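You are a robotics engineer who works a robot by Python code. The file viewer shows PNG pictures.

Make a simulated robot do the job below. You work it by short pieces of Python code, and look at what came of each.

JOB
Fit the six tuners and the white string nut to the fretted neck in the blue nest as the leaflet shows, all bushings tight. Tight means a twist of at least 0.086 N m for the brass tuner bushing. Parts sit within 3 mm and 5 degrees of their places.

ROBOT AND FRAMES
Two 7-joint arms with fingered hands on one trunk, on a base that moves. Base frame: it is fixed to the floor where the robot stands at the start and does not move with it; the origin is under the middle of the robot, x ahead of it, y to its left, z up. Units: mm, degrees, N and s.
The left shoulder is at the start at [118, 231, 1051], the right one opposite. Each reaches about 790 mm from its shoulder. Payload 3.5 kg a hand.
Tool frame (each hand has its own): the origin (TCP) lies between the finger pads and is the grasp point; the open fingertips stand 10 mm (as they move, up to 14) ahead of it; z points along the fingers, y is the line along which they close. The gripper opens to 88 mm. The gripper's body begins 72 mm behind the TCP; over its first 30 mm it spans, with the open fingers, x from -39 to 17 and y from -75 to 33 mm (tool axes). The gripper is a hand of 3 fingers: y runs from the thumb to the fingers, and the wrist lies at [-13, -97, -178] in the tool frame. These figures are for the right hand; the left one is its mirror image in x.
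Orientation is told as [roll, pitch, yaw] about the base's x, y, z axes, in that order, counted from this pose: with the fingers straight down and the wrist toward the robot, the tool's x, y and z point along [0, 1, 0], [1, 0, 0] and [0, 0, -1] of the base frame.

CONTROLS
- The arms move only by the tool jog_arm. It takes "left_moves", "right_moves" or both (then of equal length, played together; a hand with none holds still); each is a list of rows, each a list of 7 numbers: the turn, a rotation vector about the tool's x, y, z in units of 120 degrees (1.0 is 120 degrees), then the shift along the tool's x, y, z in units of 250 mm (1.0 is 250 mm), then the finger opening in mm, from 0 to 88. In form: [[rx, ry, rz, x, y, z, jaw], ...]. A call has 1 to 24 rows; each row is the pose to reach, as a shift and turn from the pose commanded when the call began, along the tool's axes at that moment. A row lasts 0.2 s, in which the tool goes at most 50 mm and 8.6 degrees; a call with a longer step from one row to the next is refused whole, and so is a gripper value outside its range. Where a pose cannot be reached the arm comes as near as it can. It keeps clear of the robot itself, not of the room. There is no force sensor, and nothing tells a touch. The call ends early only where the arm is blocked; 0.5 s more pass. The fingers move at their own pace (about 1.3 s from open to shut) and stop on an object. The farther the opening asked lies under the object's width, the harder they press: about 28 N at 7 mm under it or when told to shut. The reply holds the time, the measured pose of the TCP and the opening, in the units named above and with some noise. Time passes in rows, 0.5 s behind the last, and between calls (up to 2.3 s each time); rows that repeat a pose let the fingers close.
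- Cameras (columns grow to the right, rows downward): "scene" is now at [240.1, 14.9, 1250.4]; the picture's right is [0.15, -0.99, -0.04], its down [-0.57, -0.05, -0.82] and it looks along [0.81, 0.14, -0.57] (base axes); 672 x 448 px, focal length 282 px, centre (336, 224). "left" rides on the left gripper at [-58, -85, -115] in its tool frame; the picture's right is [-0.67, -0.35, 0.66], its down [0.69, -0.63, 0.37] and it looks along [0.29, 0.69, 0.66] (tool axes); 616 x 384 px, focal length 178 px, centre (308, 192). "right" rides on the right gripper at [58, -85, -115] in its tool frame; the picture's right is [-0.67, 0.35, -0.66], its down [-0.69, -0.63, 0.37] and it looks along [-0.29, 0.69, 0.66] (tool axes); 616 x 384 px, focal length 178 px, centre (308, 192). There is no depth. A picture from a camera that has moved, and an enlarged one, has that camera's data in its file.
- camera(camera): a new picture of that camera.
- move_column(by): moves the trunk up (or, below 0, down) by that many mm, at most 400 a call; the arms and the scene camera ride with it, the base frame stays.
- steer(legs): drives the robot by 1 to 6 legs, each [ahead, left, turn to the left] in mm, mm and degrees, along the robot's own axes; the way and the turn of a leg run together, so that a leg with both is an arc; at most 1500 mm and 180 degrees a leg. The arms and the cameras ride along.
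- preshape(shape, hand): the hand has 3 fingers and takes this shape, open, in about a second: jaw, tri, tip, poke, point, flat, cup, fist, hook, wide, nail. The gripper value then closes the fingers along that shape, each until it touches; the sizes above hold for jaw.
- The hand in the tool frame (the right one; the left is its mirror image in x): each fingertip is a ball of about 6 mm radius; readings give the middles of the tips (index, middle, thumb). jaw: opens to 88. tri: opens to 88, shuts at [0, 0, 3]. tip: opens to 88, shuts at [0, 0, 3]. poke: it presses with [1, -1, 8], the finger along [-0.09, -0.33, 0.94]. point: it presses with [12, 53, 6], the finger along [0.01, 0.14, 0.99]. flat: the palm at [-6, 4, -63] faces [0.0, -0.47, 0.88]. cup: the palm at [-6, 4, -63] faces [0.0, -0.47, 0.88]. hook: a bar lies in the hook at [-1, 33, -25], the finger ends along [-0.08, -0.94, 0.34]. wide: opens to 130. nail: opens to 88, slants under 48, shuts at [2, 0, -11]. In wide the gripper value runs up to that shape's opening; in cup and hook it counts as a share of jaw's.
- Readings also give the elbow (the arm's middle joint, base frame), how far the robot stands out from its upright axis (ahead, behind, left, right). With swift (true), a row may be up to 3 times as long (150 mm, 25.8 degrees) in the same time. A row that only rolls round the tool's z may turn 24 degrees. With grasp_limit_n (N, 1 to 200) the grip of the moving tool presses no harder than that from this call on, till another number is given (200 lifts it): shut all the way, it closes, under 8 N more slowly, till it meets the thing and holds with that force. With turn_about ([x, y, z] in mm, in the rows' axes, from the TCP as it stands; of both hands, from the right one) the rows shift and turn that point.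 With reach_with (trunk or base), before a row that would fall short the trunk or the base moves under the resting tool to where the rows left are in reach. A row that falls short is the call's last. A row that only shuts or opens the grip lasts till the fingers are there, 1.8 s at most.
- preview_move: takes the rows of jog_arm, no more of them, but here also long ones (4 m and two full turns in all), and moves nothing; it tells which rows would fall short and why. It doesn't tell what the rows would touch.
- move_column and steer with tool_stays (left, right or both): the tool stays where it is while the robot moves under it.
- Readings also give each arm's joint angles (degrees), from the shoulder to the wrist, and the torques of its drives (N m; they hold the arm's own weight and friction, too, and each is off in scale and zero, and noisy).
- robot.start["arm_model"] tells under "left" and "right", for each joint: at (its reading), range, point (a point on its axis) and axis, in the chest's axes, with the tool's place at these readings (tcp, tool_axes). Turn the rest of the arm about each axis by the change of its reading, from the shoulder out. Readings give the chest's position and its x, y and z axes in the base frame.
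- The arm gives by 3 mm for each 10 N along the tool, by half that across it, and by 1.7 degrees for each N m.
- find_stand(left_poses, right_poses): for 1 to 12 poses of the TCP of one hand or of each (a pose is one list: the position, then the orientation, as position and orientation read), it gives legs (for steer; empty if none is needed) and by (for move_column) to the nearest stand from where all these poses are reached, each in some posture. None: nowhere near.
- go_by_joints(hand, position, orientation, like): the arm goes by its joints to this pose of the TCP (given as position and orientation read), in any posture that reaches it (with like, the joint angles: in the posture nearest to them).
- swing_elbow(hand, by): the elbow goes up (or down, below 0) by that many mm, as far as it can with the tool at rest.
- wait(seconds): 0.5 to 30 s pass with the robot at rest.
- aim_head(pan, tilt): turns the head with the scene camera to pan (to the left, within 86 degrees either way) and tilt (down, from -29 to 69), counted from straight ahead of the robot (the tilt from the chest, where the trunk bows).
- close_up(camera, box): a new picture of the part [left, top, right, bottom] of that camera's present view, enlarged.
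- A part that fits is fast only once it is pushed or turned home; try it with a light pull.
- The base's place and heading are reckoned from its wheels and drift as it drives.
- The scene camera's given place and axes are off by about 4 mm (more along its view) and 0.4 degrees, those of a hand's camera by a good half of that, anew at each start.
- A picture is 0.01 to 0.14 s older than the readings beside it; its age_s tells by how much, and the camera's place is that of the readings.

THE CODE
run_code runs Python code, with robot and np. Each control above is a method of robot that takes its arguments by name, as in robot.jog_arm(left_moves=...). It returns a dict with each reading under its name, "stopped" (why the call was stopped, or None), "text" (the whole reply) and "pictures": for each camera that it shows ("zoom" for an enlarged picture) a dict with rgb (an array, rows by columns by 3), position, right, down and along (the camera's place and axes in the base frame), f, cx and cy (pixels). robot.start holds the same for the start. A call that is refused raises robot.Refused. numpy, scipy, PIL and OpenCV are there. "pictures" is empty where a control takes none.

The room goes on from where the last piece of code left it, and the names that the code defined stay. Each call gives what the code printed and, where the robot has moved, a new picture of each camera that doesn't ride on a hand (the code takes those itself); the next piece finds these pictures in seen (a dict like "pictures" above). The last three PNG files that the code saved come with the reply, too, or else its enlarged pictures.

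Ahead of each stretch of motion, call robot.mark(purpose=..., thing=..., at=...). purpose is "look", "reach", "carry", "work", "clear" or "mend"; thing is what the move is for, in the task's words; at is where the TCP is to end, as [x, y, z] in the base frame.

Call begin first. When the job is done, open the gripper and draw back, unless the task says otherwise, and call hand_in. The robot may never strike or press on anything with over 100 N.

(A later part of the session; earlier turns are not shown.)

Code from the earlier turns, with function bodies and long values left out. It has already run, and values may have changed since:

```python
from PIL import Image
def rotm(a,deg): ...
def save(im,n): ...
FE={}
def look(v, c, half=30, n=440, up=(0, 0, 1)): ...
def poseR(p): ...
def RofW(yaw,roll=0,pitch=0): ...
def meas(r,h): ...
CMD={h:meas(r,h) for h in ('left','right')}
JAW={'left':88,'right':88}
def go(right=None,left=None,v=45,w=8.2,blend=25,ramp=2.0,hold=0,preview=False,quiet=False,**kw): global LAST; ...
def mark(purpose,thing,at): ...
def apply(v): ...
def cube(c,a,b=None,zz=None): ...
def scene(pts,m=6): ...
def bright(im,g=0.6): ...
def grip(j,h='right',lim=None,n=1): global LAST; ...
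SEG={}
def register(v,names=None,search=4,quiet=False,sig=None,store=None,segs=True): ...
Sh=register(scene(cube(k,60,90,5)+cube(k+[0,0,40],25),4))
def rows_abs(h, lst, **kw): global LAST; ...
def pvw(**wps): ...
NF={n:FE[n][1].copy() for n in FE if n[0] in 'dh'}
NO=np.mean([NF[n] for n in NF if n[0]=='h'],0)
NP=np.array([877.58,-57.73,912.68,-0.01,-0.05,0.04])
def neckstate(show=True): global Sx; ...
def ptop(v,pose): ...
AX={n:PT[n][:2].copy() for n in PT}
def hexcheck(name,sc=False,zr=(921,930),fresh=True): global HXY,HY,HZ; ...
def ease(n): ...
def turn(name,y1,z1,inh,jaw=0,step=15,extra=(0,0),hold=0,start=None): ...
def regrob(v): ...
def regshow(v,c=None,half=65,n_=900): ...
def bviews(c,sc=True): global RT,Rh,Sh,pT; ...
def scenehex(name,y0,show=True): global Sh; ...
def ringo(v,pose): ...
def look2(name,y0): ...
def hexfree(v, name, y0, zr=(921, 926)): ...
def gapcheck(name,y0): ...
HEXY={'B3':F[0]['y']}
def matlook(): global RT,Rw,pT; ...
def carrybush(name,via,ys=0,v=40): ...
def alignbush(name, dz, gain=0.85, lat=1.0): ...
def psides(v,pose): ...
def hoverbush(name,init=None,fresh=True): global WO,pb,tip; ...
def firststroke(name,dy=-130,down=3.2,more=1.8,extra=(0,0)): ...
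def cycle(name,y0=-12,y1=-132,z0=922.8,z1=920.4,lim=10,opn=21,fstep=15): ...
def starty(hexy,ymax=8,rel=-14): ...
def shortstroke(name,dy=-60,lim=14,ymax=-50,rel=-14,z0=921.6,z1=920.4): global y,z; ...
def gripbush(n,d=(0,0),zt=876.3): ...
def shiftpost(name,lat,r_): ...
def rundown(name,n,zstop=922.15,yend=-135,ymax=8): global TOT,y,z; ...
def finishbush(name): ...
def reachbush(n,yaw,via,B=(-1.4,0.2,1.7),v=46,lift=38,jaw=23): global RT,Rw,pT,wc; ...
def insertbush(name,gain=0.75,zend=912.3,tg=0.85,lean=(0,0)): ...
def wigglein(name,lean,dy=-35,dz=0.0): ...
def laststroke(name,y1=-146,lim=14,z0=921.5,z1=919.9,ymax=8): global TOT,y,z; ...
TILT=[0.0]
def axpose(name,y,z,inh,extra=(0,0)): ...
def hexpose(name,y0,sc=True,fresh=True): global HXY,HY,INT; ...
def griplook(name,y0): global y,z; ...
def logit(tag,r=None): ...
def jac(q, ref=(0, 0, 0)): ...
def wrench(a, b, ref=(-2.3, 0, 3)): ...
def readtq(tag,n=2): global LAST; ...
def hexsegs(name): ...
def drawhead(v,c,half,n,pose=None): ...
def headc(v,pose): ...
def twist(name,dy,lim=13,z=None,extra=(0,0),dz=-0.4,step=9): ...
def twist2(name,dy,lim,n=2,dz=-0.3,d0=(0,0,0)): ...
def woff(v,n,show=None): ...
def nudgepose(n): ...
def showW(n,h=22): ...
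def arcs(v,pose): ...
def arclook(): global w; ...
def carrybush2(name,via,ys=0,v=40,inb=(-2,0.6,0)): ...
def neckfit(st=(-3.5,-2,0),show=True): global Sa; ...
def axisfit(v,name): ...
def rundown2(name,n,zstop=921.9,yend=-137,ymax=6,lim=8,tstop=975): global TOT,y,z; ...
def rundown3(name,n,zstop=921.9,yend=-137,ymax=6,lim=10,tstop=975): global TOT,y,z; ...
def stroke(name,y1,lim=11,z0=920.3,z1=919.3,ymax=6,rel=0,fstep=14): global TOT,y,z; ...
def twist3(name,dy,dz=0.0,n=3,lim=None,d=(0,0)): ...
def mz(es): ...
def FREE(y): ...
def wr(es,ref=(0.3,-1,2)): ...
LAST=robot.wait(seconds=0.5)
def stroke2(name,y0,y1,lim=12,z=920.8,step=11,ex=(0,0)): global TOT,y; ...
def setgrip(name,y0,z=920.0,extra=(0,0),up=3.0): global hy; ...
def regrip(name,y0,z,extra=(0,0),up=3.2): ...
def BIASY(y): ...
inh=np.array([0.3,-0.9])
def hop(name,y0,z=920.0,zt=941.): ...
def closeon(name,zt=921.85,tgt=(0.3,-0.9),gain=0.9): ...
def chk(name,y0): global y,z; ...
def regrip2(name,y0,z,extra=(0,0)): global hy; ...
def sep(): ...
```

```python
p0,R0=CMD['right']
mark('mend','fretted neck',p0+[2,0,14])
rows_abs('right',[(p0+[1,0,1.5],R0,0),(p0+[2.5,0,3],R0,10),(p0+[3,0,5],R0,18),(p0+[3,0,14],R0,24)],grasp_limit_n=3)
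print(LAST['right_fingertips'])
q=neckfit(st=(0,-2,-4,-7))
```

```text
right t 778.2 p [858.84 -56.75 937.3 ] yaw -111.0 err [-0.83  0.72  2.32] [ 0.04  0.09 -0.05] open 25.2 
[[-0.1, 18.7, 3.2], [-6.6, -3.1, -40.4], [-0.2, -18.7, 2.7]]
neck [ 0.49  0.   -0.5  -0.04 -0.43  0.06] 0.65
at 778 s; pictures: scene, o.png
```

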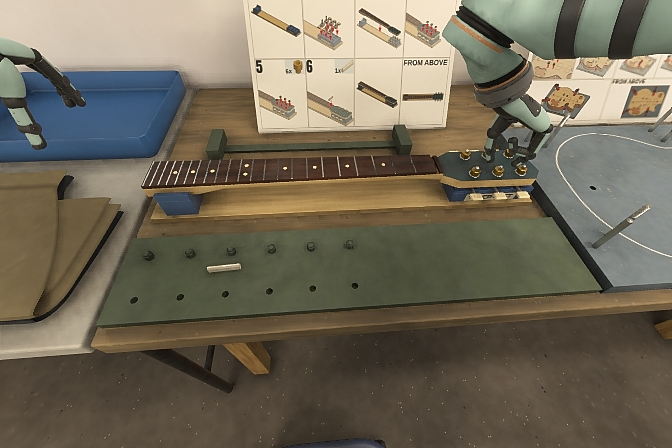

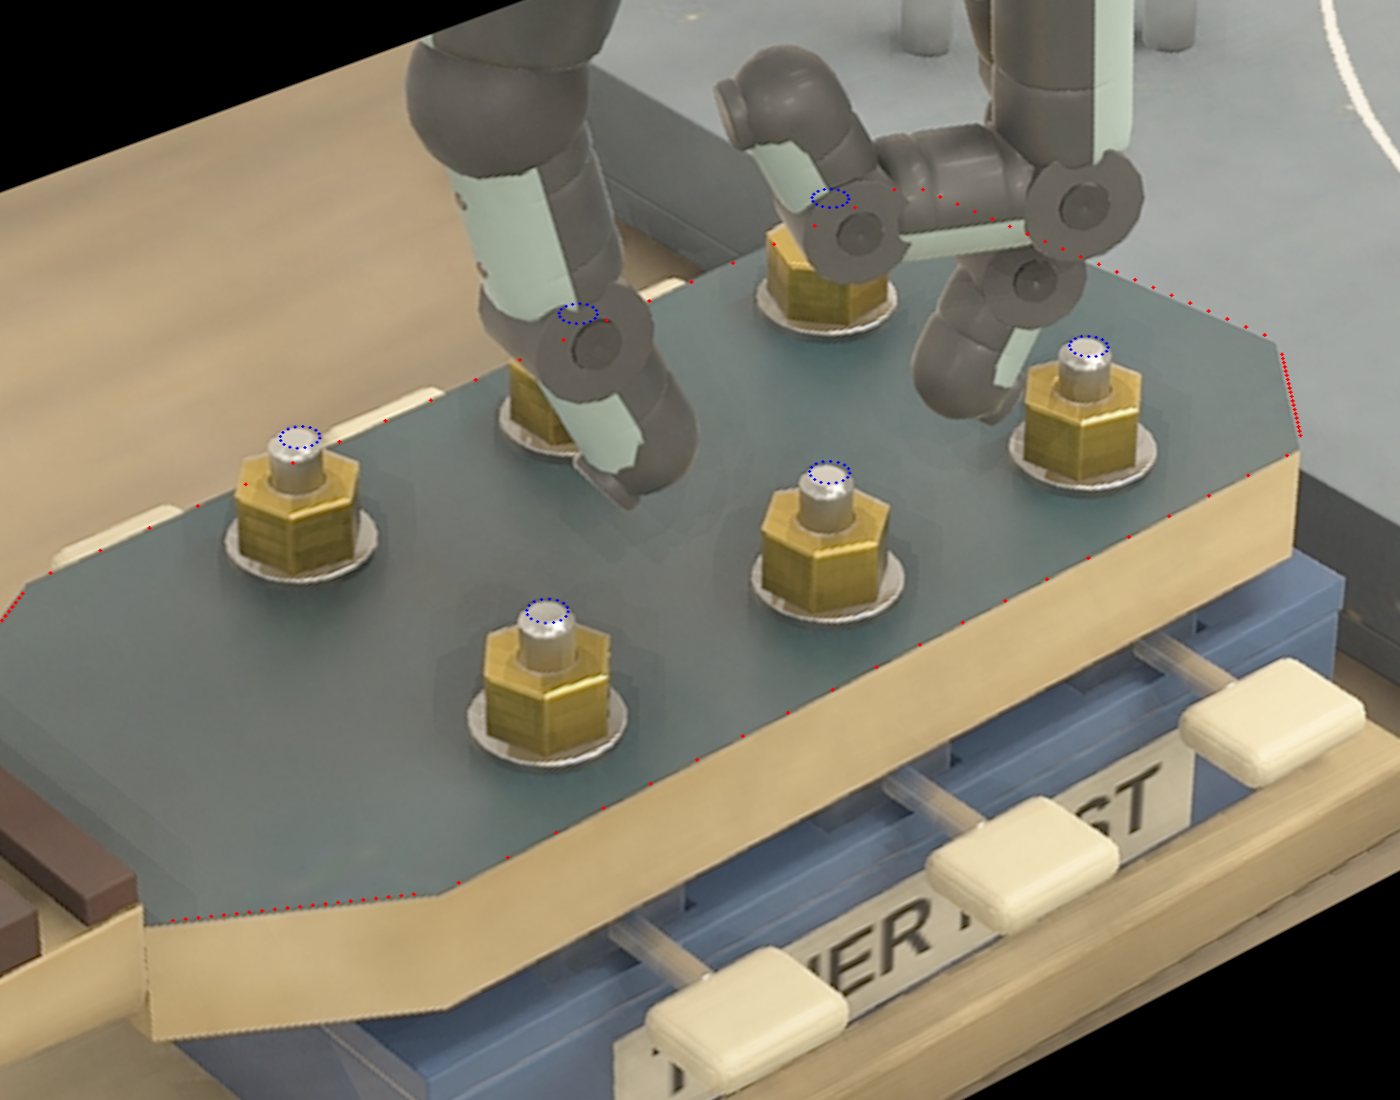

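```python
def allhex(names=('B1','B2','B3','F1','F2','F3')):
    global Sh
    Sh=register(scene(cube(NP[:3]+[0,5,5],45,85,22)+cube(FE['d7'][1],6),3),quiet=True);ims=[];out={}
    for n in names:
        f=hexfree(Sh,n,HEXY[n],zr=(921,923.5));out[n]=f;ims.append(f['im'])
        print(n,'axis',f['xy'].round(2),'z %.2f yaw %.1f (was %.1f) score %d'%(f['z'],f['y'],HEXY[n],f['score']))
    while len(ims)%3: ims.append(ims[-1]*0)
    save(np.vstack([np.hstack(ims[i:i+3]) for i in range(0,len(ims),3)]),'o.png');return out
HEXY['F2']=-86.
AH=allhex()
```

```text
B1 axis [900.05 -18.25] z 922.00 yaw -133.0 (was -133.0) score 843
B2 axis [900.11 -57.22] z 922.43 yaw -68.0 (was -93.0) score 221
B3 axis [899.17 -97.39] z 922.54 yaw -52.0 (was -73.5) score 465
F1 axis [855.93 -18.06] z 921.96 yaw -71.5 (was -73.0) score 987
F2 axis [855.86 -57.91] z 921.93 yaw -82.0 (was -86.0) score 925
F3 axis [855.96 -98.08] z 921.96 yaw -138.0 (was -154.0) score 1080
at 778 s; pictures: o.png
```

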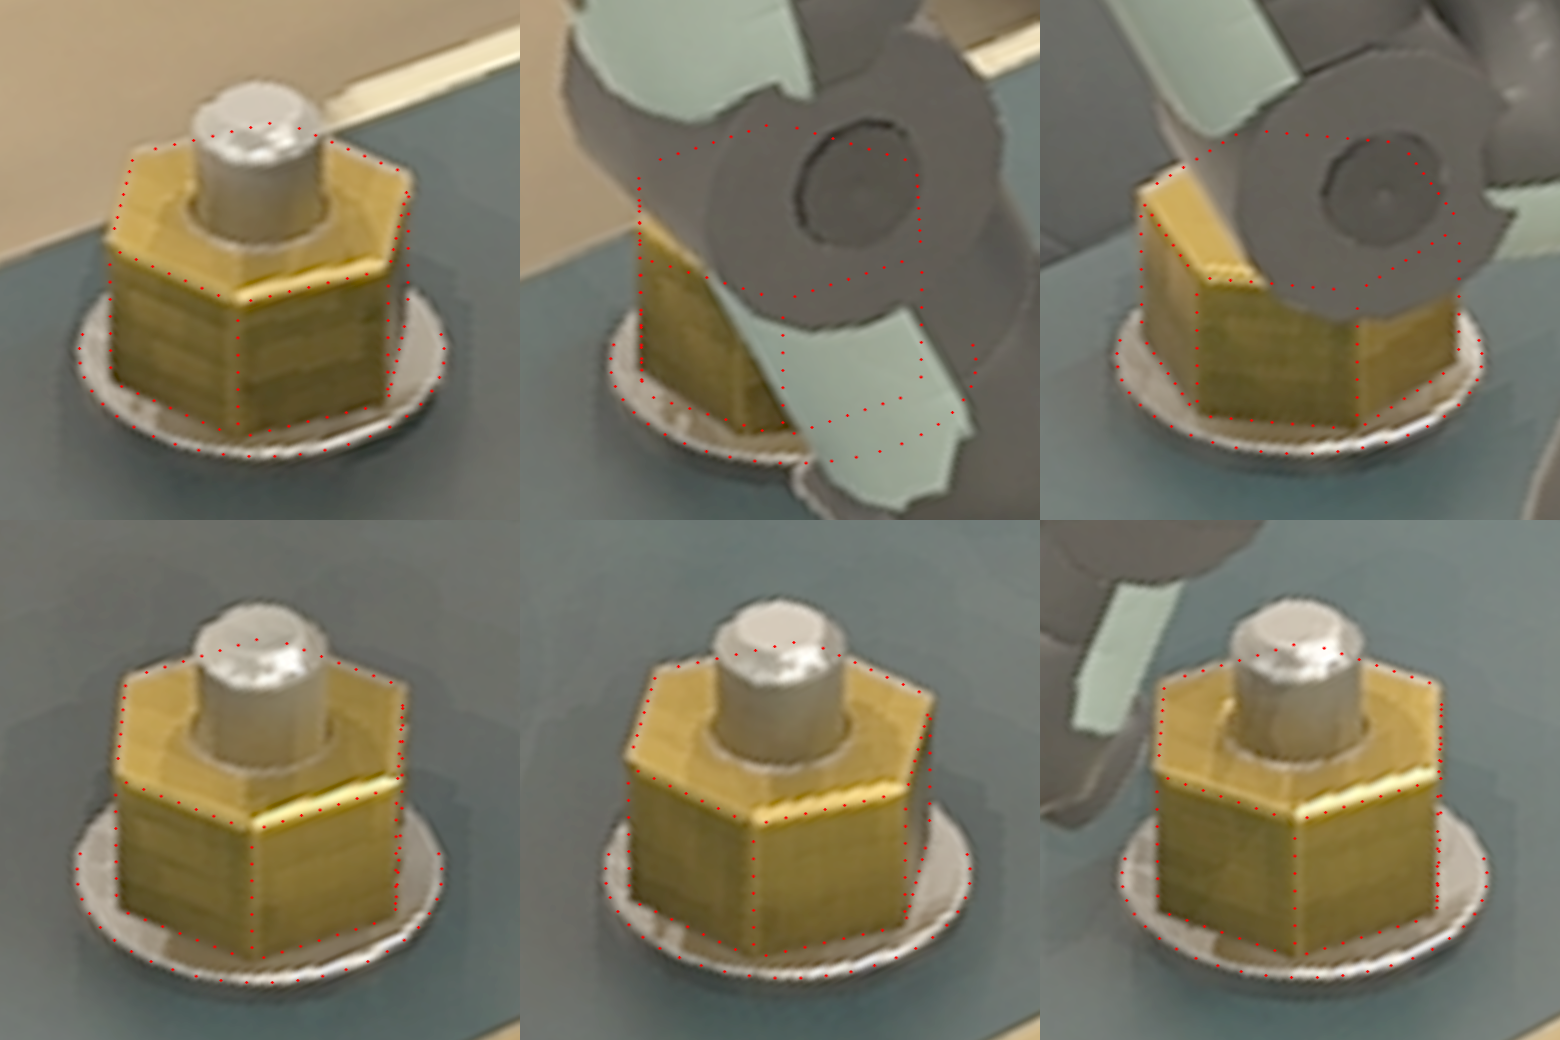

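```python
HEXY.update(F1=-71.5,F2=-82.,F3=-138.,B3=-52.,B2=-80.)
for n in ('F1','F2','F3','B3'): hexsegs(n)
for k in [k for k in SEG if k.startswith('hxB2')]: SEG.pop(k)
p0,R0=CMD['right'];pe,Re=axpose('F2',-76,920.7,inh)
mark('reach','brass tuner bushing',pe)
go(right=[(pe+[0,0,9],RofW(-80)@rotm([1,0,0],-2),21),(pe,Re,21)],v=20,blend=5,ramp=0.7)
logit('F2 free');F=hexpose('F2',-82)
```

```text
right t 779.8 p [856.36 -57.12 922.7 ] yaw -75.9 err [-0.87  0.99  2.  ] [-0.15  0.17  0.04] open 21.4 
reg 0 [-0.36 -0.77  0.04 -0.07 -0.05  0.01] [0.16 0.12 0.11]
bias [[-0.8, -0.56, 1.63], [-0.21, 0.12, 0.05]]
scene axis [855.37 -57.48] yaw -81.5 score 648
right axis [855.3  -57.45] yaw -82.5 score 642
tcp [856.43 -58.67 922.33] hand yaw -75.9 axis (z 919.5) in tool [-0.79 -1.56  2.78] open 21.4 [[-0.1, 17.3, 2.5], [-7.5, -3.7, -38.2], [0.6, -17.4, 0.7]]
at 780 s; pictures: scene, o.png
```

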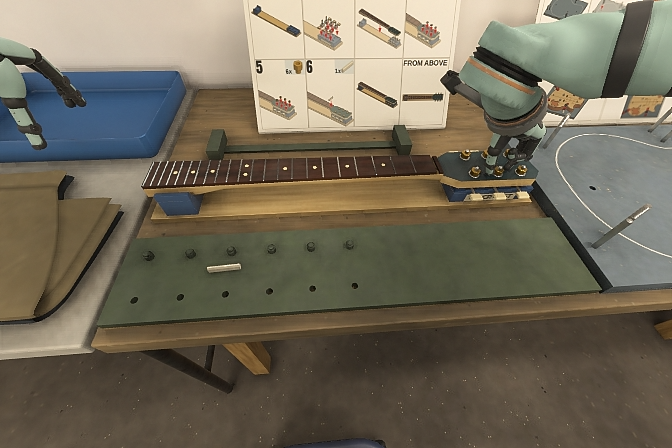

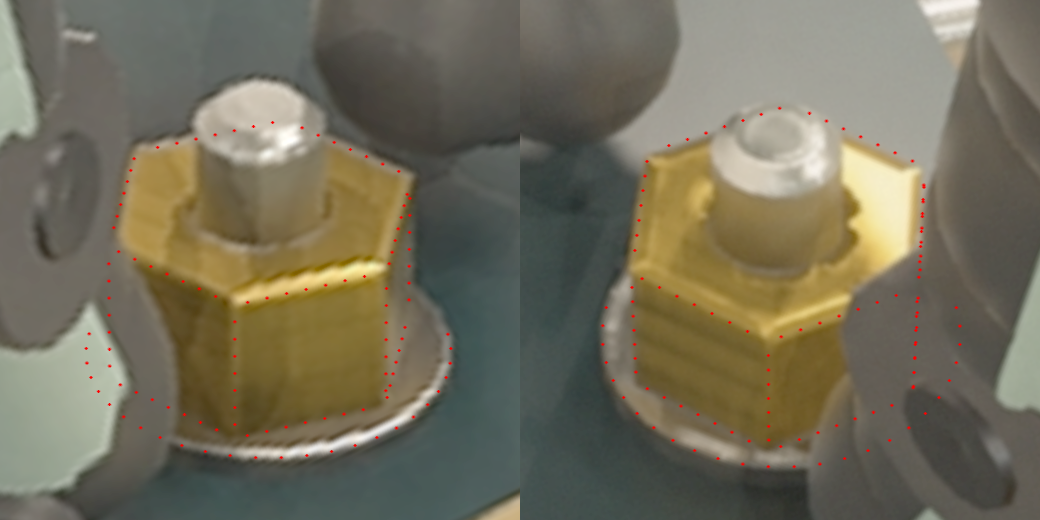

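```python
AX['F2']=np.array([855.45,-57.5])
closeon('F2',zt=922.4,tgt=(0.4,-0.9));print(LAST['right_fingertips'])
if sep()>18: twist3('F2',-26,0.25,n=4,lim=12)
chk('F2',-86);print(LAST['right_joint torques'],LAST['right_fingertips'])
```

```text
right t 781.3 p [854.4  -56.99 923.7 ] yaw -76.0 err [-1.65  0.8   2.93] [-0.12  0.07 -0.05] open 11.7 
[[-0.6, 10.4, 3.3], [-6.7, -3.2, -43.5], [-0.7, -11.1, 1.4]]
right t 782.6 p [855.3  -56.92 923.7 ] yaw -101.9 err [-0.57  0.77  2.68] [-0.02 -0.1   0.05] open 10.8 
scene axis [855.88 -57.9 ] 0.8094089772066152 hex z 921.55 yaw -83 score 348 open 10.8 [[1.3, 9.1, 3.8], [-7.3, -2.5, -48.7], [-2.8, -10.1, 0.8]]
reg 0 [-1.14 -0.99 -0.28 -0.11 -0.06 -0.22] [0.15 0.14 0.13]
bias [[-0.94, -0.53, 2.3], [-0.13, -0.16, -0.17]]
TCP z 923.32 yaw -102.2 axis in tool [ 0.34 -0.95] | rel scene 19 hand 17 (294) | sep 19.2 | wrench [ 0.127 -0.226  0.121  0.02 ]
[15.73, 0.61, 5.11, -2.95, -0.23, 0.04, 0.03] [[1.3, 9.1, 3.8], [-7.3, -2.5, -48.7], [-2.8, -10.1, 0.8]]
at 783 s; pictures: scene, o.png
```

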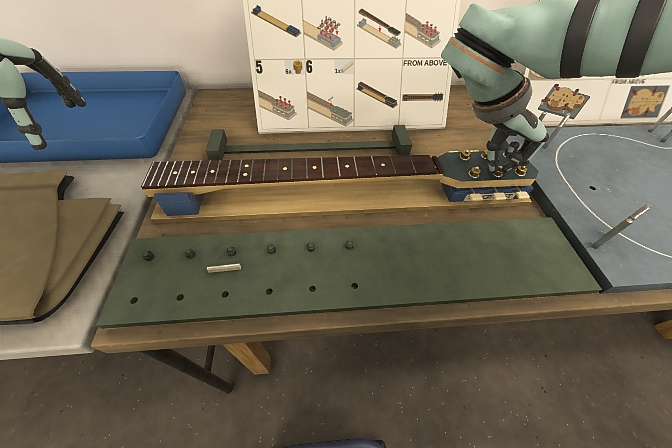

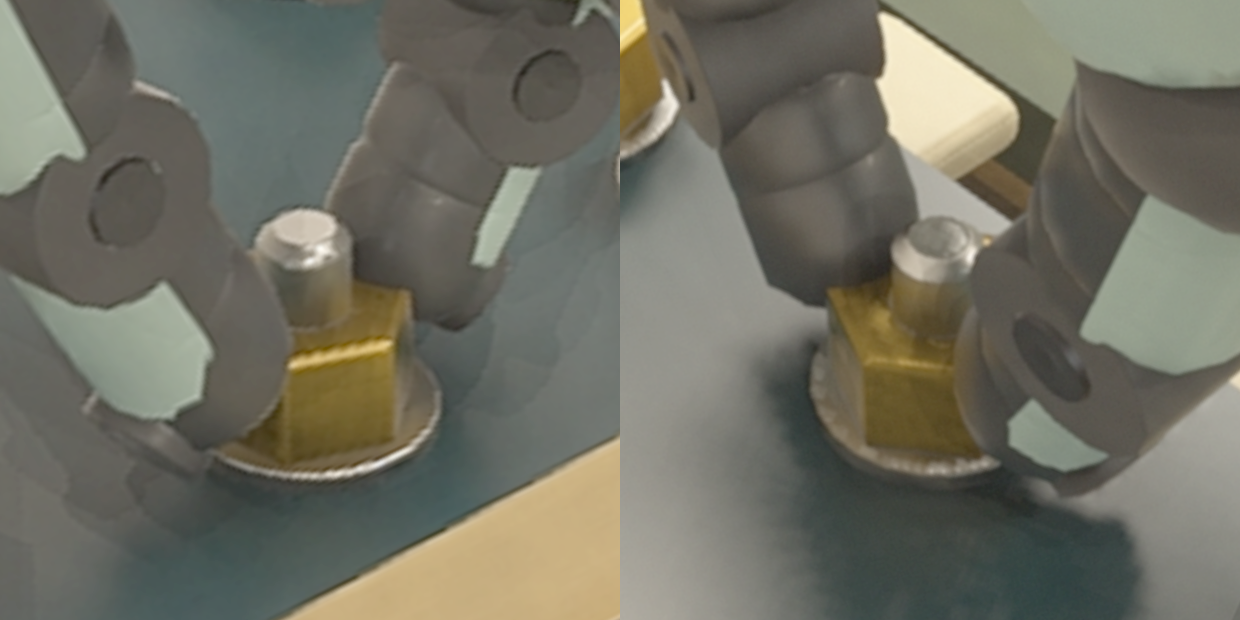

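```python
print(LAST['text'])
for n in ('F2','F3','B3','B1'):
    for y1 in (20,35,50):
        pe,Re=axpose(n,y1,921,inh)
        print(n,y1,str(pvw(right=[(pe+[0,0,20],-40,21),(pe+[0,0,10],y1,21),(pe,y1,21)]))[:200])
for yy in (0,-30,-60,30):
    print(yy,str(pvw(left=[(np.array([877.,400,1000]),yy,20),(np.array([877.,230,960]),yy,0),(np.array([877.,230,928]),yy,0)]))[:200])
print({k:(NP[:3]+poseR(NP)@(NF[k]-NO)).round(1) for k in NF if k[0]=='d'})
```

```text
time: 782.6
left_position: [969.2, 393.1, 1011.6]
left_orientation: [-0.1, -0.1, -10.7]
left_opening: 79.7
left_shape: jaw
left_fingertips: [[-4.9, 46.0, 3.0], [9.4, 46.3, 3.7], [0.2, -46.1, 1.8]]
left_joint angles: [83.3, 84.8, -38.5, 104.3, 108.6, -99.3, 71.1]
left_joint torques: [9.56, 6.65, 5.17, -0.92, -0.13, 0.26, 0.05]
left_elbow: [690.8, 620.6, 1088.5]
right_position: [829.3, -216.9, 923.7]
right_orientation: [0.1, -2.0, -112.8]
right_opening: 10.8
right_shape: tip
right_fingertips: [[1.3, 9.1, 3.8], [-7.3, -2.5, -48.7], [-2.8, -10.1, 0.8]]
right_joint angles: [131.1, 62.0, -117.1, 92.2, -127.5, 127.9, -78.2]
right_joint torques: [15.73, 0.61, 5.11, -2.95, -0.23, 0.04, 0.03]
right_elbow: [611.6, -242.5, 1188.4]
right joints allow a turn about the tool's z of: [230.0, -120.0]
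trunk travel left (down, up): [-125.0, 330.0]
robot x, y, heading: [338.6, 184.2, -10.9]
stands out: [658.0, 261.0, 561.0, 452.0]
chest position: [396.8, 177.9, 1038.0]
chest axes: [[0.9416, -0.1774, -0.2862], [0.1852, 0.9827, -0.0001], [0.2812, -0.0529, 0.9582]]
head pan, tilt: [-5.0, 35.9]
F2 20 (16, 'every row is in reach')
F2 35 (18, 'right hand would fall short: row 16, 17, 18 (row 16: joint 7 at its end (1 is at the shoulder); short by 1.0 mm and 6.0 degrees; another posture of the arm reaches the last pose; with reach_with
F2 50 (20, 'right hand would fall short: row 16, 17, 18, 19, 20 (row 16: joint 7 at its end (1 is at the shoulder); short by 1.0 mm and 4.0 degrees; another posture of the arm reaches the last pose; with re
F3 20 (16, 'right hand would fall short: row 15, 16 (row 15: joint 3, 7 at its end (1 is at the shoulder); short by 2.0 mm and 4.0 degrees; another posture of the arm reaches the last pose; with reach_with 
F3 35 (18, 'right hand would fall short: row 16, 17, 18 (row 16: joint 7 at its end (1 is at the shoulder); short by 3.0 mm and 11.0 degrees; another posture of the arm reaches the last pose; with reach_wit
F3 50 (20, 'right hand would fall short: row 16, 17, 18, 19, 20 (row 16: joint 7 at its end (1 is at the shoulder); short by 2.0 mm and 10.0 degrees; another posture of the arm reaches the last pose; with r
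B3 20 (16, 'right hand would fall short: row 15, 16 (row 15: joint 7 at its end (1 is at the shoulder); short by 3.0 mm and 7.0 degrees; another posture of the arm reaches the last pose; with reach_with the
B3 35 (18, 'right hand would fall short: row 15, 16, 17, 18 (row 15: joint 7 at its end (1 is at the shoulder); short by 1.0 mm and 6.0 degrees; another posture of the arm reaches the last pose; with reach_
B3 50 (20, 'right hand would fall short: row 15, 16, 17, 18, 19, 20 (row 15: joint 7 at its end (1 is at the shoulder); short by 1.0 mm and 5.0 degrees; another posture of the arm reaches the last pose; wit
B1 20 (16, 'every row is in reach')
B1 35 (18, 'right hand would fall short: row 16, 17, 18 (row 16: joint 7 at its end (1 is at the shoulder); short by 3.0 mm and 3.0 degrees; another posture of the arm reaches the last pose; with reach_with
B1 50 (20, 'right hand would fall short: row 17, 18, 19, 20 (row 17: joint 7 at its end (1 is at the shoulder); short by 2.0 mm and 10.0 degrees; another posture of the arm reaches the last pose; with reach
0 (12, 'every row is in reach')
-30 (13, 'every row is in reach')
-60 (15, 'every row is in reach')
30 (13, 'every row is in reach')
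{'d0': array([876.1, 459.2, 921.7]), 'd1': array([876.1, 432.8, 921.7]), 'd2': array([876.2, 403.2, 921.8]), 'd3': array([886.4, 351.8, 921.8]), 'd4': array([866.4, 351.7, 921.8]), 'd5': array([876.5, 290.6, 921.8]), 'd6': array([876.7, 243.6, 921.8]), 'd7': array([876.8, 190.7, 921.8]), 'd8': array([877. , 131.5, 921.8])}
at 783 s; pictures: scene
```

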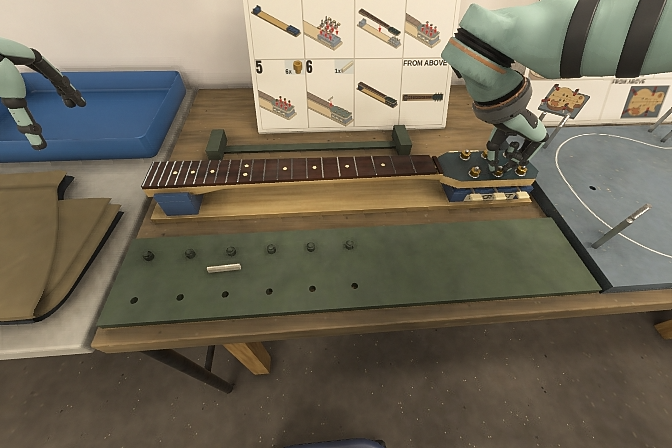

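```python
TILT[0]=-3.5
mark('clear','brass tuner bushing',CMD['right'][0]);grip(21)
pl=np.array([877.,217,924.5])
mark('reach','fretted neck',pl)
pe,Re=axpose('F2',-78,920.4,inh)
tl0=np.array(LAST['left_joint torques'])
go(left=[(np.array([877.,330,985]),-28,24),(pl+[0,0,35],-40,20),(pl+[0,0,12],-40,20)],right=[(pe,Re,21)],v=42,blend=20,ramp=0.5)
tl0=np.array(LAST['left_joint torques']);print(meas(LAST,'left')[0],LAST['left_fingertips'],tl0)
Sa=apply(scene(cube(np.array([877,217,935.]),45,60,30),3))
save(bright(look(Sa,np.array([877,217,932.]),55,900)['rgb'],0.7),'o.png')
```

```text
right t 784.1 p [854.95 -56.68 923.5 ] yaw -101.8 err [-0.92  1.01  2.48] [-0.12 -0.08  0.25] open 18.5 
[[-0.2, 15.9, 3.5], [-7.2, -3.2, -41.2], [0.5, -17.7, 3.2]]
right t 787.8 p [857.04 -58.01 922.8 ] yaw -77.9 err [ 0.07 -0.13  2.4 ] [ 0.12 -0.08  0.16] open 20.1 
left t 787.8 p [877.01 216.56 937.4 ] yaw -39.9 err [ 0.01 -0.44  0.9 ] [-0.09  0.21  0.15] open 19.7 
[877.01332891 216.55897789 937.4       ] [[-4.5, 15.9, 4.0], [9.4, 16.6, 3.2], [-0.6, -15.9, 2.2]] [14.    4.52  5.39  0.56 -0.09  0.28  0.04]
at 788 s; pictures: scene, o.png
```

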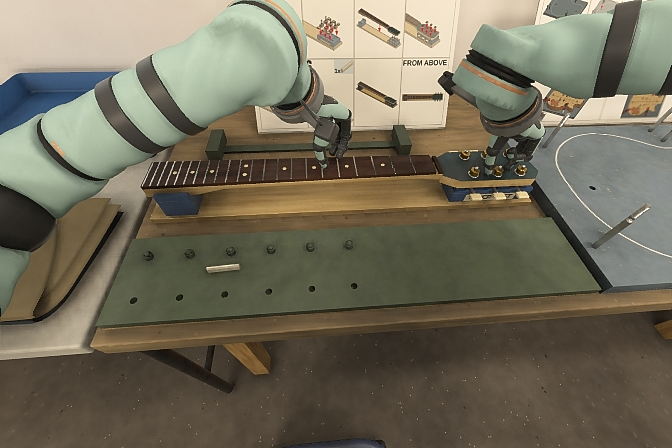

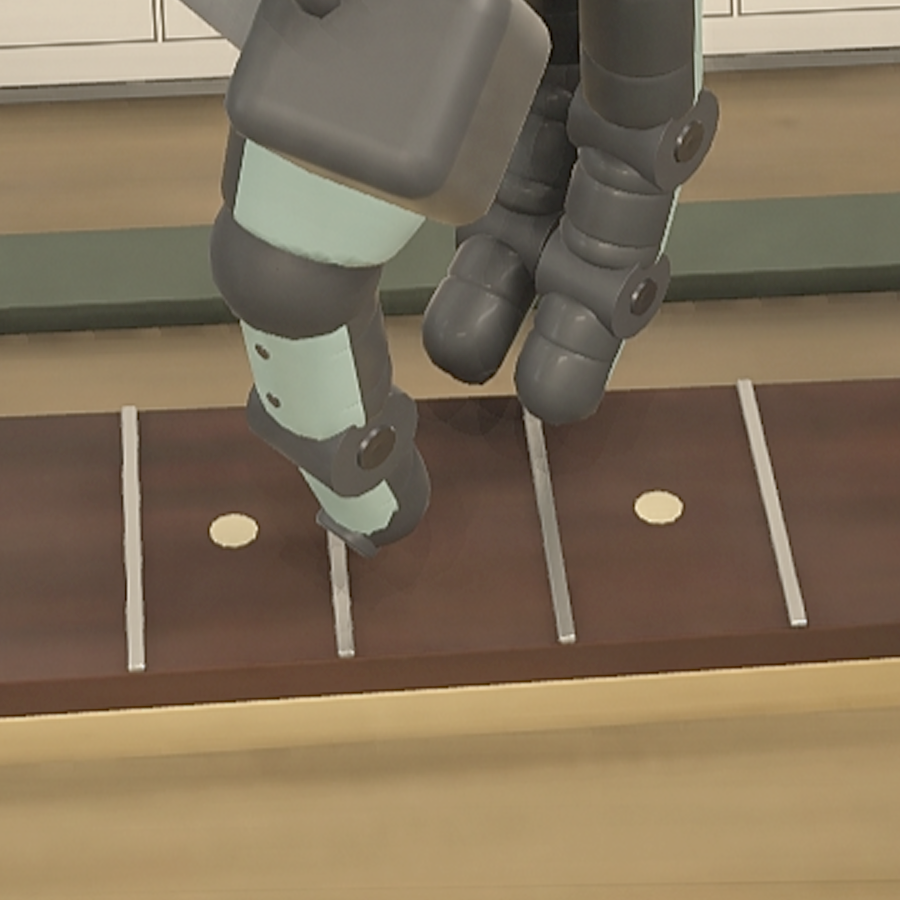

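```python
p0,R0=CMD['left'];pl=np.r_[p0[:2],923.2]
mark('work','fretted neck',pl)
rows_abs('left',[(np.r_[p0[:2],z_],R0,20) for z_ in (931,927.5,925,923.2)])
tl=np.array(LAST['left_joint torques']);print(tl-tl0,LAST['left_fingertips'])
logit('F2 free');F=hexpose('F2',-83);q=neckfit(st=(0,),show=False)
save(bright(look(apply(scene(cube(np.array([877,217,935.]),45,60,30),3)),np.array([877,217,932.]),55,700)['rgb'],0.7),'o2.png')
```

```text
left t 789.4 p [875.71 214.88 930.1 ] yaw -39.9 err [-1.29 -2.12  6.9 ] [-0.35 -0.1   0.15] open 20.9 
[-4.7  -0.94 -3.75 -0.29  0.51 -0.51 -0.12] [[-4.9, 16.7, 3.2], [9.4, 16.6, 3.2], [-0.6, -15.9, 2.2]]
moved during pictures [-0.02  0.1   0.3 ]
reg 0 [-0.17  0.18 -0.36 -0.07 -0.03 -0.02] [0.16 0.13 0.11]
bias [[-1.32, -1.52, 2.27], [0.05, -0.11, 0.14]]
scene axis [855.1  -57.45] yaw -83.5 score 568
right axis [855.44 -57.48] yaw -83.0 score 585
tcp [855.65 -59.39 922.67] hand yaw -77.9 axis (z 919.5) in tool [ 0.19 -2.1   3.05] open 20.1 [[-0.2, 15.9, 3.5], [-7.1, -3.8, -39.5], [0.5, -17.7, 3.2]]
neck [ 0.25  0.   -0.35 -0.07 -0.52  0.03] 0.61
at 798 s; pictures: scene, o.png, o2.png
```

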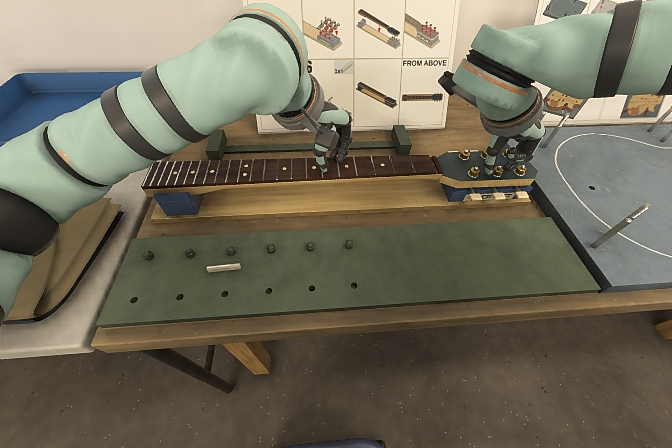

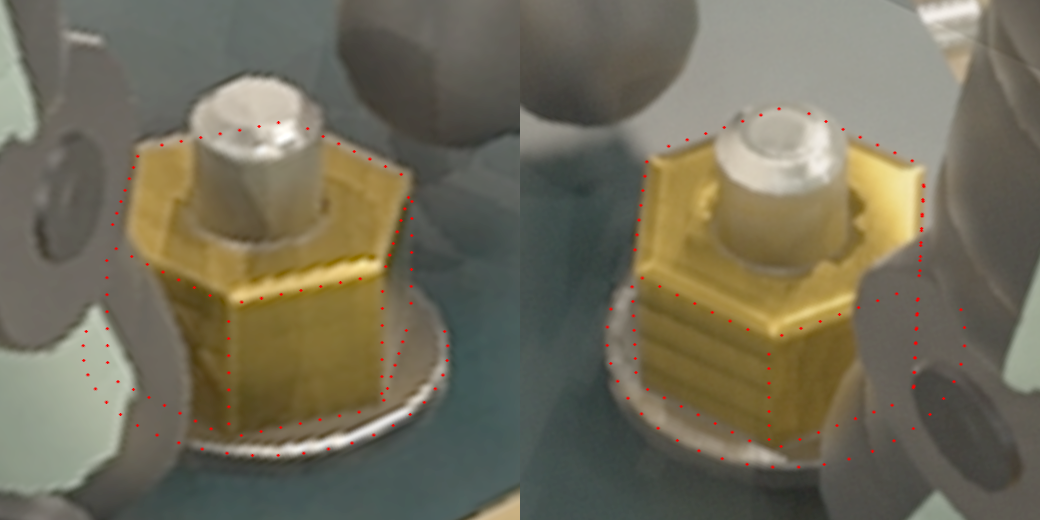

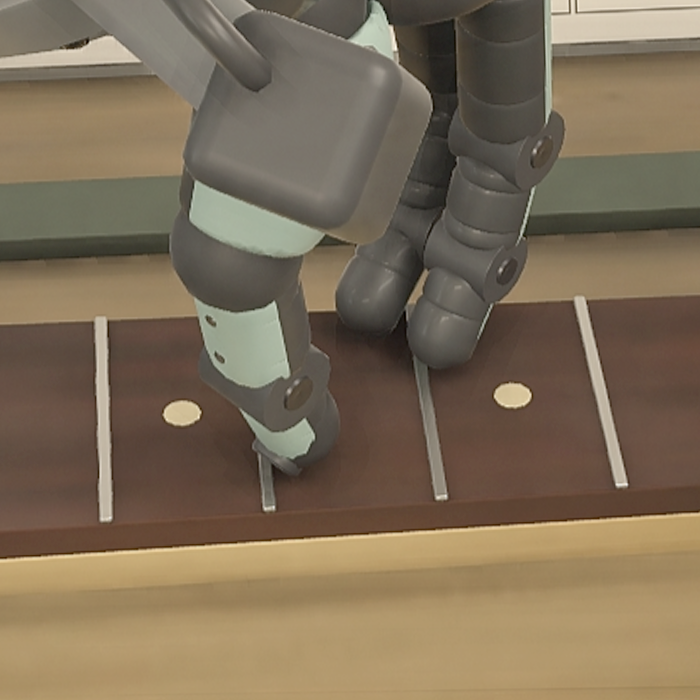

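```python
closeon('F2',zt=922.15,tgt=(0.4,-0.9));print(LAST['right_fingertips']);chk('F2',-83)
```

```text
right t 799.2 p [854.46 -56.77 924.7 ] yaw -78.0 err [-2.1   0.09  4.82] [ 0.04 -0.2   0.06] open 0.2 
[[1.3, 7.7, 5.9], [-8.5, -3.0, -40.3], [0.2, -10.3, 2.9]]
moved during pictures [-0.   -0.51 -0.1 ]
moved during pictures [ 2.85  3.19 -0.7 ]
moved during pictures [ 5.91 -2.13 -1.3 ]
moved during pictures [ 1.68 -0.29 -0.5 ]
scene axis [855.6  -59.12] 0.7243741657932219 hex z 922.00 yaw -65 score 702 open 0.2 [[1.3, 7.7, 5.9], [-8.5, -3.0, -40.3], [0.2, -10.3, 2.9]]
camera place differs from reading [ 8.1  2.2 -1.5]
reg 0 [ 1.67 -1.59  0.46 -0.09 -0.15  0.05] [0.18 0.14 0.13]
bias [[8.03, 0.48, 3.86], [-0.05, -0.35, 0.12]]
TCP z 923.74 yaw -77.9 axis in tool [-9.2  -1.09] | rel scene 13 hand 26 (156) | sep 18.0 | wrench [ 4.809 -0.94  14.663 -0.088]
at 803 s; pictures: scene, o.png
```

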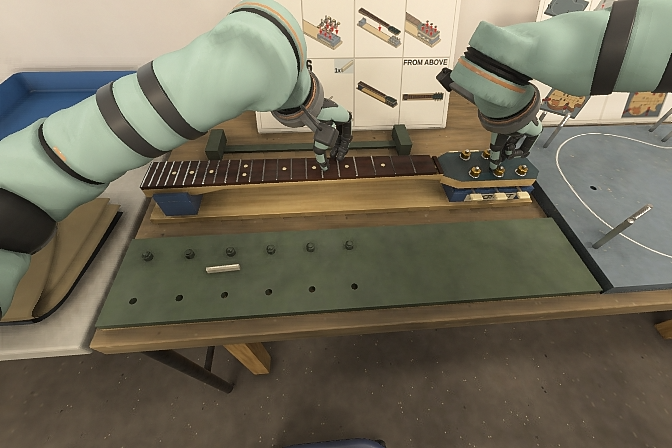

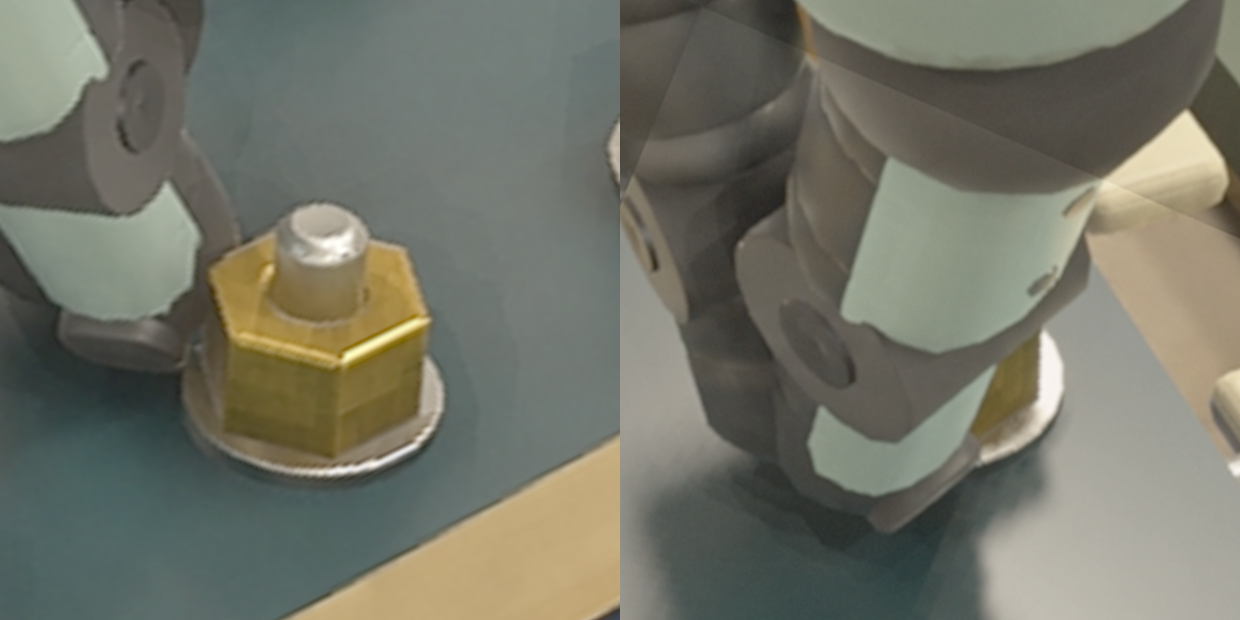

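```python
p0,R0=CMD['right'];d=np.array([11.,1.5,0])
mark('mend','brass tuner bushing',p0+d+[0,0,22])
rows_abs('right',[(p0+0.5*d+[0,0,1.5],R0,0),(p0+d+[0,0,4],R0,0),(p0+1.15*d+[0,0,12],R0,0),(p0+d+[0,0,21],R0,12),(p0+0.6*d+[0,0,22],R0,21)],grasp_limit_n=3)
print(LAST['right_fingertips'],LAST['left_joint torques'],meas(LAST,'left')[0])
q=neckfit(st=(0,-2,-4));save(np.array(Image.open('o.png')),'o2.png');AH=allhex()
```

```text
right t 804.0 p [867.63 -55.37 924.5 ] yaw -77.8 err [  4.47   0.59 -17.38] [ 0.14 -1.6   0.35] open 0.2 STOP stopped in row 2 (right hand): the arm was blocked; the commanded pose is now the measured one
time: 804.0
left_position: [900.9, 46.0, 934.3]
left_orientation: [-0.3, -0.3, -50.8]
left_opening: 20.3
left_shape: jaw
left_fingertips: [[-4.8, 15.4, 4.4], [9.4, 16.6, 3.2], [-0.6, -15.9, 2.2]]
left_joint angles: [94.9, 36.0, -51.0, 94.1, 92.3, -93.7, 62.3]
left_joint torques: [13.64, 3.99, 5.45, 0.15, -0.15, 0.33, 0.04]
left_elbow: [798.6, 401.1, 1020.1]
right_position: [841.7, -217.7, 924.5]
right_orientation: [1.6, -3.7, -88.6]
right_opening: 0.2
right_shape: tip
right_fingertips: [[1.6, 2.4, 3.1], [-8.1, -4.2, -39.8], [-2.6, -3.4, 2.6]]
right_joint angles: [133.0, 66.5, -116.9, 102.5, -134.0, 115.3, -84.8]
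right_joint torques: [14.16, 0.16, 5.43, -2.82, -0.25, -0.03, -0.04]
right_elbow: [590.6, -258.8, 1192.2]
right joints allow a turn about the tool's z of: [250.0, -100.0]
trunk travel left (down, up): [-124.0, 330.0]
robot x, y, heading: [338.5, 184.2, -10.9]
stands out: [627.0, 261.0, 360.0, 470.0]
chest position: [396.6, 176.8, 1037.7]
chest axes: [[0.9414, -0.1775, -0.2867], [0.1855, 0.9826, 0.0007], [0.2816, -0.0538, 0.958]]
head pan, tilt: [-5.0, 35.9]
stopped in row 2 (right hand): the arm was blocked; the commanded pose is now the measured one
[[1.6, 2.4, 3.1], [-8.1, -4.2, -39.8], [-2.6, -3.4, 2.6]] [13.64, 3.99, 5.45, 0.15, -0.15, 0.33, 0.04] [876.13596241 214.76169438 934.3       ]
moved during pictures [ 1.25 -0.17 -0.3 ]
neck [-0.08  0.   -0.44 -0.04 -0.45  0.05] 0.65
B1 axis [900.24 -18.18] z 921.93 yaw -133.5 (was -133.0) score 822
B2 axis [901.77 -59.14] z 920.82 yaw -87.0 (was -80.0) score 430
B3 axis [900.45 -99.22] z 922.36 yaw -75.0 (was -52.0) score 99
F1 axis [856.44 -18.2 ] z 921.93 yaw -70.0 (was -71.5) score 1108
F2 axis [856.14 -58.38] z 922.16 yaw -91.5 (was -82.0) score 708
F3 axis [856.32 -98.18] z 921.93 yaw -137.0 (was -138.0) score 1125
at 804 s; pictures: scene, o2.png, o.png
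```

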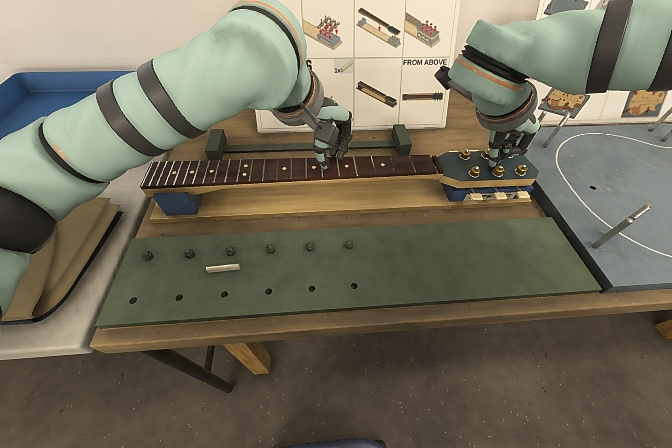

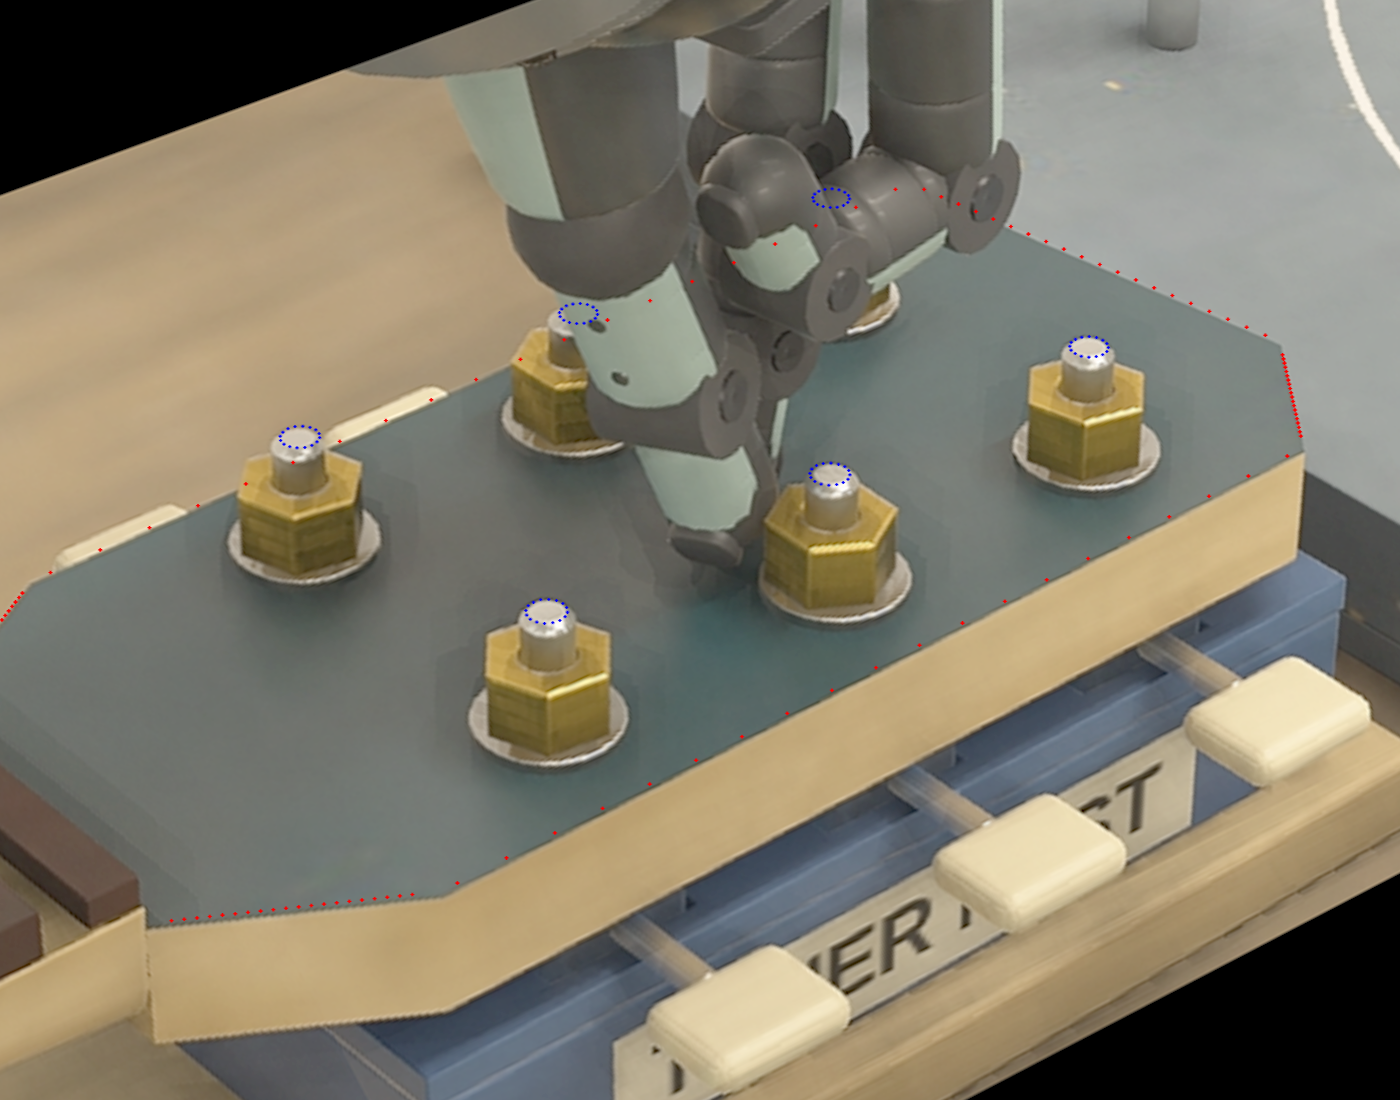

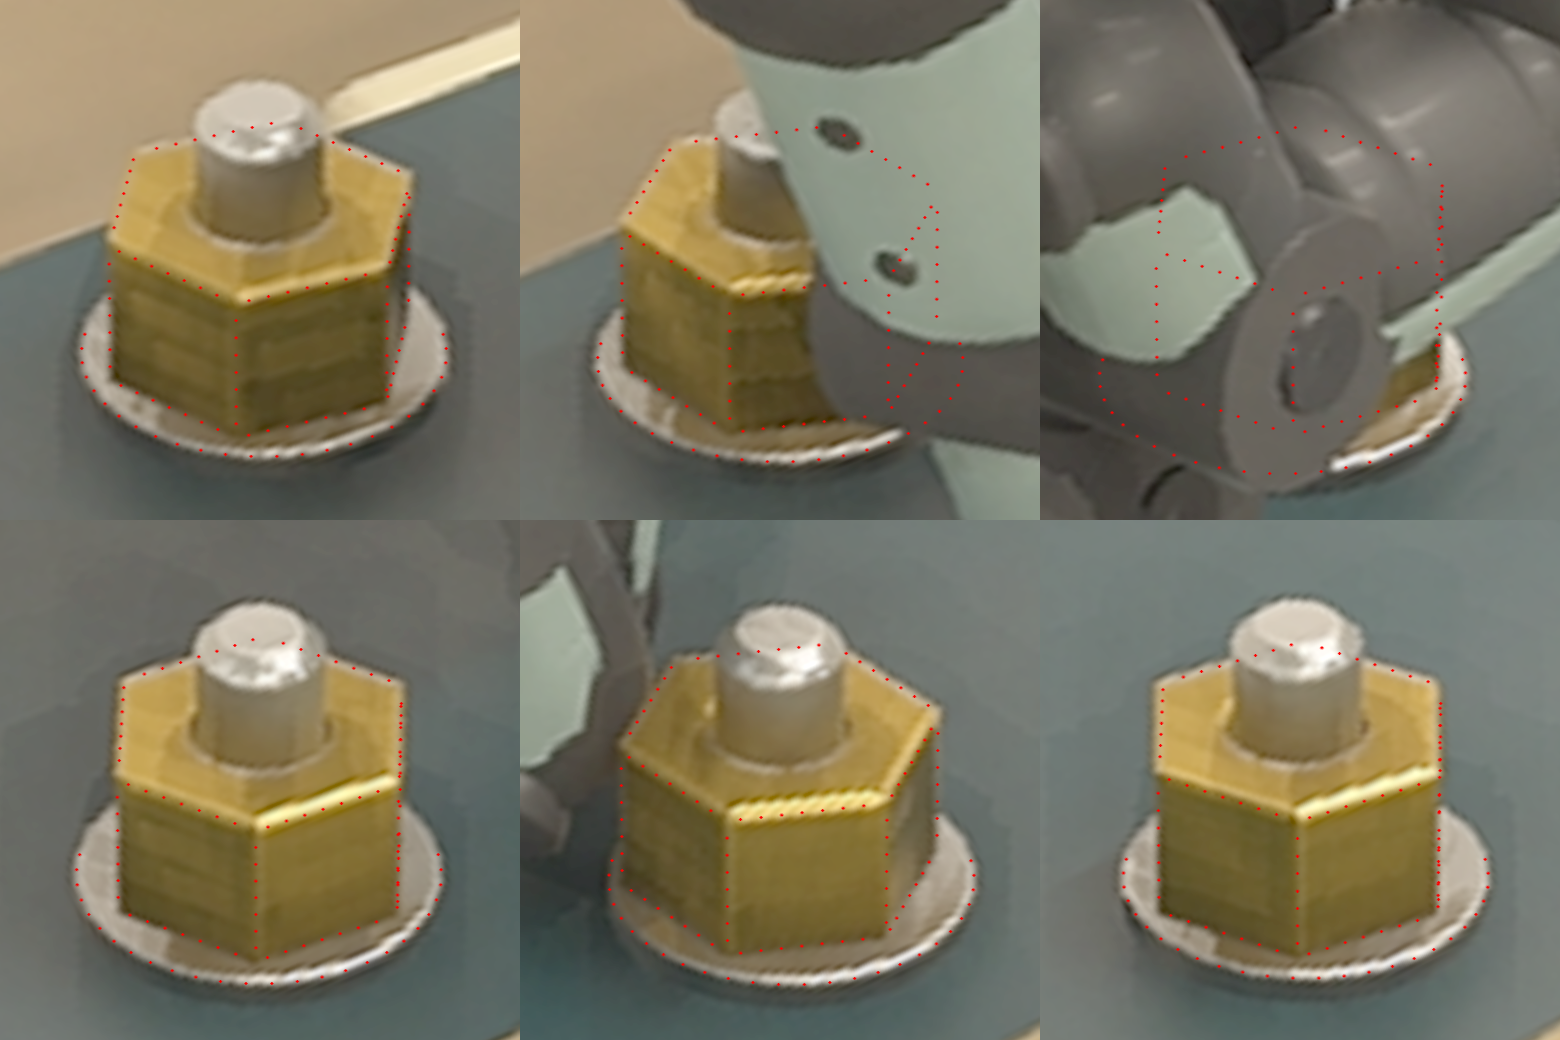

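```python
for h in ('right','left'):
    p,R=meas(LAST,h);CMD[h]=(np.array(p),np.array(R))
print(CMD)
JAW['right']=0;HEXY.update(F2=-31.5,F1=-70.,B2=-87.);hexsegs('F2');hexsegs('F1')
p0,R0=CMD['right'];pe,Re=axpose('F2',-27,921.6,inh)
pl0,Rl0=CMD['left'];Rl=RofW(-40)
mark('mend','brass tuner bushing',pe)
go(right=[(p0+[1,0,10],RofW(-76)@rotm([1,0,0],-3),0),(p0+[0,0,19],RofW(-68)@rotm([1,0,0],-3),8),(pe+[0,0,20],RofW(-35)@rotm([1,0,0],-3.5),21),(pe+[0,0,8],Re,21),(pe,Re,21)],left=[(np.r_[pl0[:2],929],Rl,20),(np.r_[pl0[:2],923.4],Rl,20)],v=22,blend=6,ramp=0.7,grasp_limit_n=12)
print(LAST['left_joint torques'],LAST['left_fingertips'])
logit('F2 free');F=hexpose('F2',-31.5)
```

```text
{'left': (array([876.13596241, 214.76169438, 934.3       ]), array([[ 0.64213108,  0.76659458,  0.00065175],
       [ 0.76657698, -0.64211006, -0.00737598],
       [-0.00523589,  0.00523596, -0.99997258]])), 'right': (array([867.63273914, -55.36795078, 924.5       ]), array([[ 0.97646779,  0.21173541,  0.04097287],
       [ 0.21385577, -0.97519418, -0.05711404],
       [ 0.02786344,  0.06453231, -0.99752655]]))}
right t 807.3 p [857.66 -56.46 922.6 ] yaw -26.8 err [0.88 1.61 1.  ] [0.09 0.18 0.25] open 21.7 
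left t 807.3 p [876.11 214.35 929.5 ] yaw -39.9 err [-0.02 -0.41  6.1 ] [-0.47 -0.25  0.05] open 21.1 
[7.34, 2.77, 0.16, -0.13, 0.54, -0.41, -0.1] [[-5.0, 15.4, 2.6], [9.4, 16.6, 3.2], [-0.6, -15.9, 2.2]]
moved during pictures [-0.2  -0.04  0.  ]
reg 0 [ 1.41 -0.68 -0.12  0.01 -0.06 -0.09] [0.13 0.2  0.18]
bias [[2.9, 1.16, 0.41], [0.1, 0.12, 0.16]]
scene axis [857.89 -58.96] yaw -10.5 score 127
right axis [856.27 -57.81] yaw -26.0 score 589
tcp [859.67 -56.92 922.01] hand yaw -26.8 axis (z 919.5) in tool [-2.34 -2.78  2.35] open 21.7 [[0.1, 17.0, 3.5], [-6.3, -3.1, -39.8], [0.5, -17.2, 0.4]]
at 810 s; pictures: scene, o.png
```

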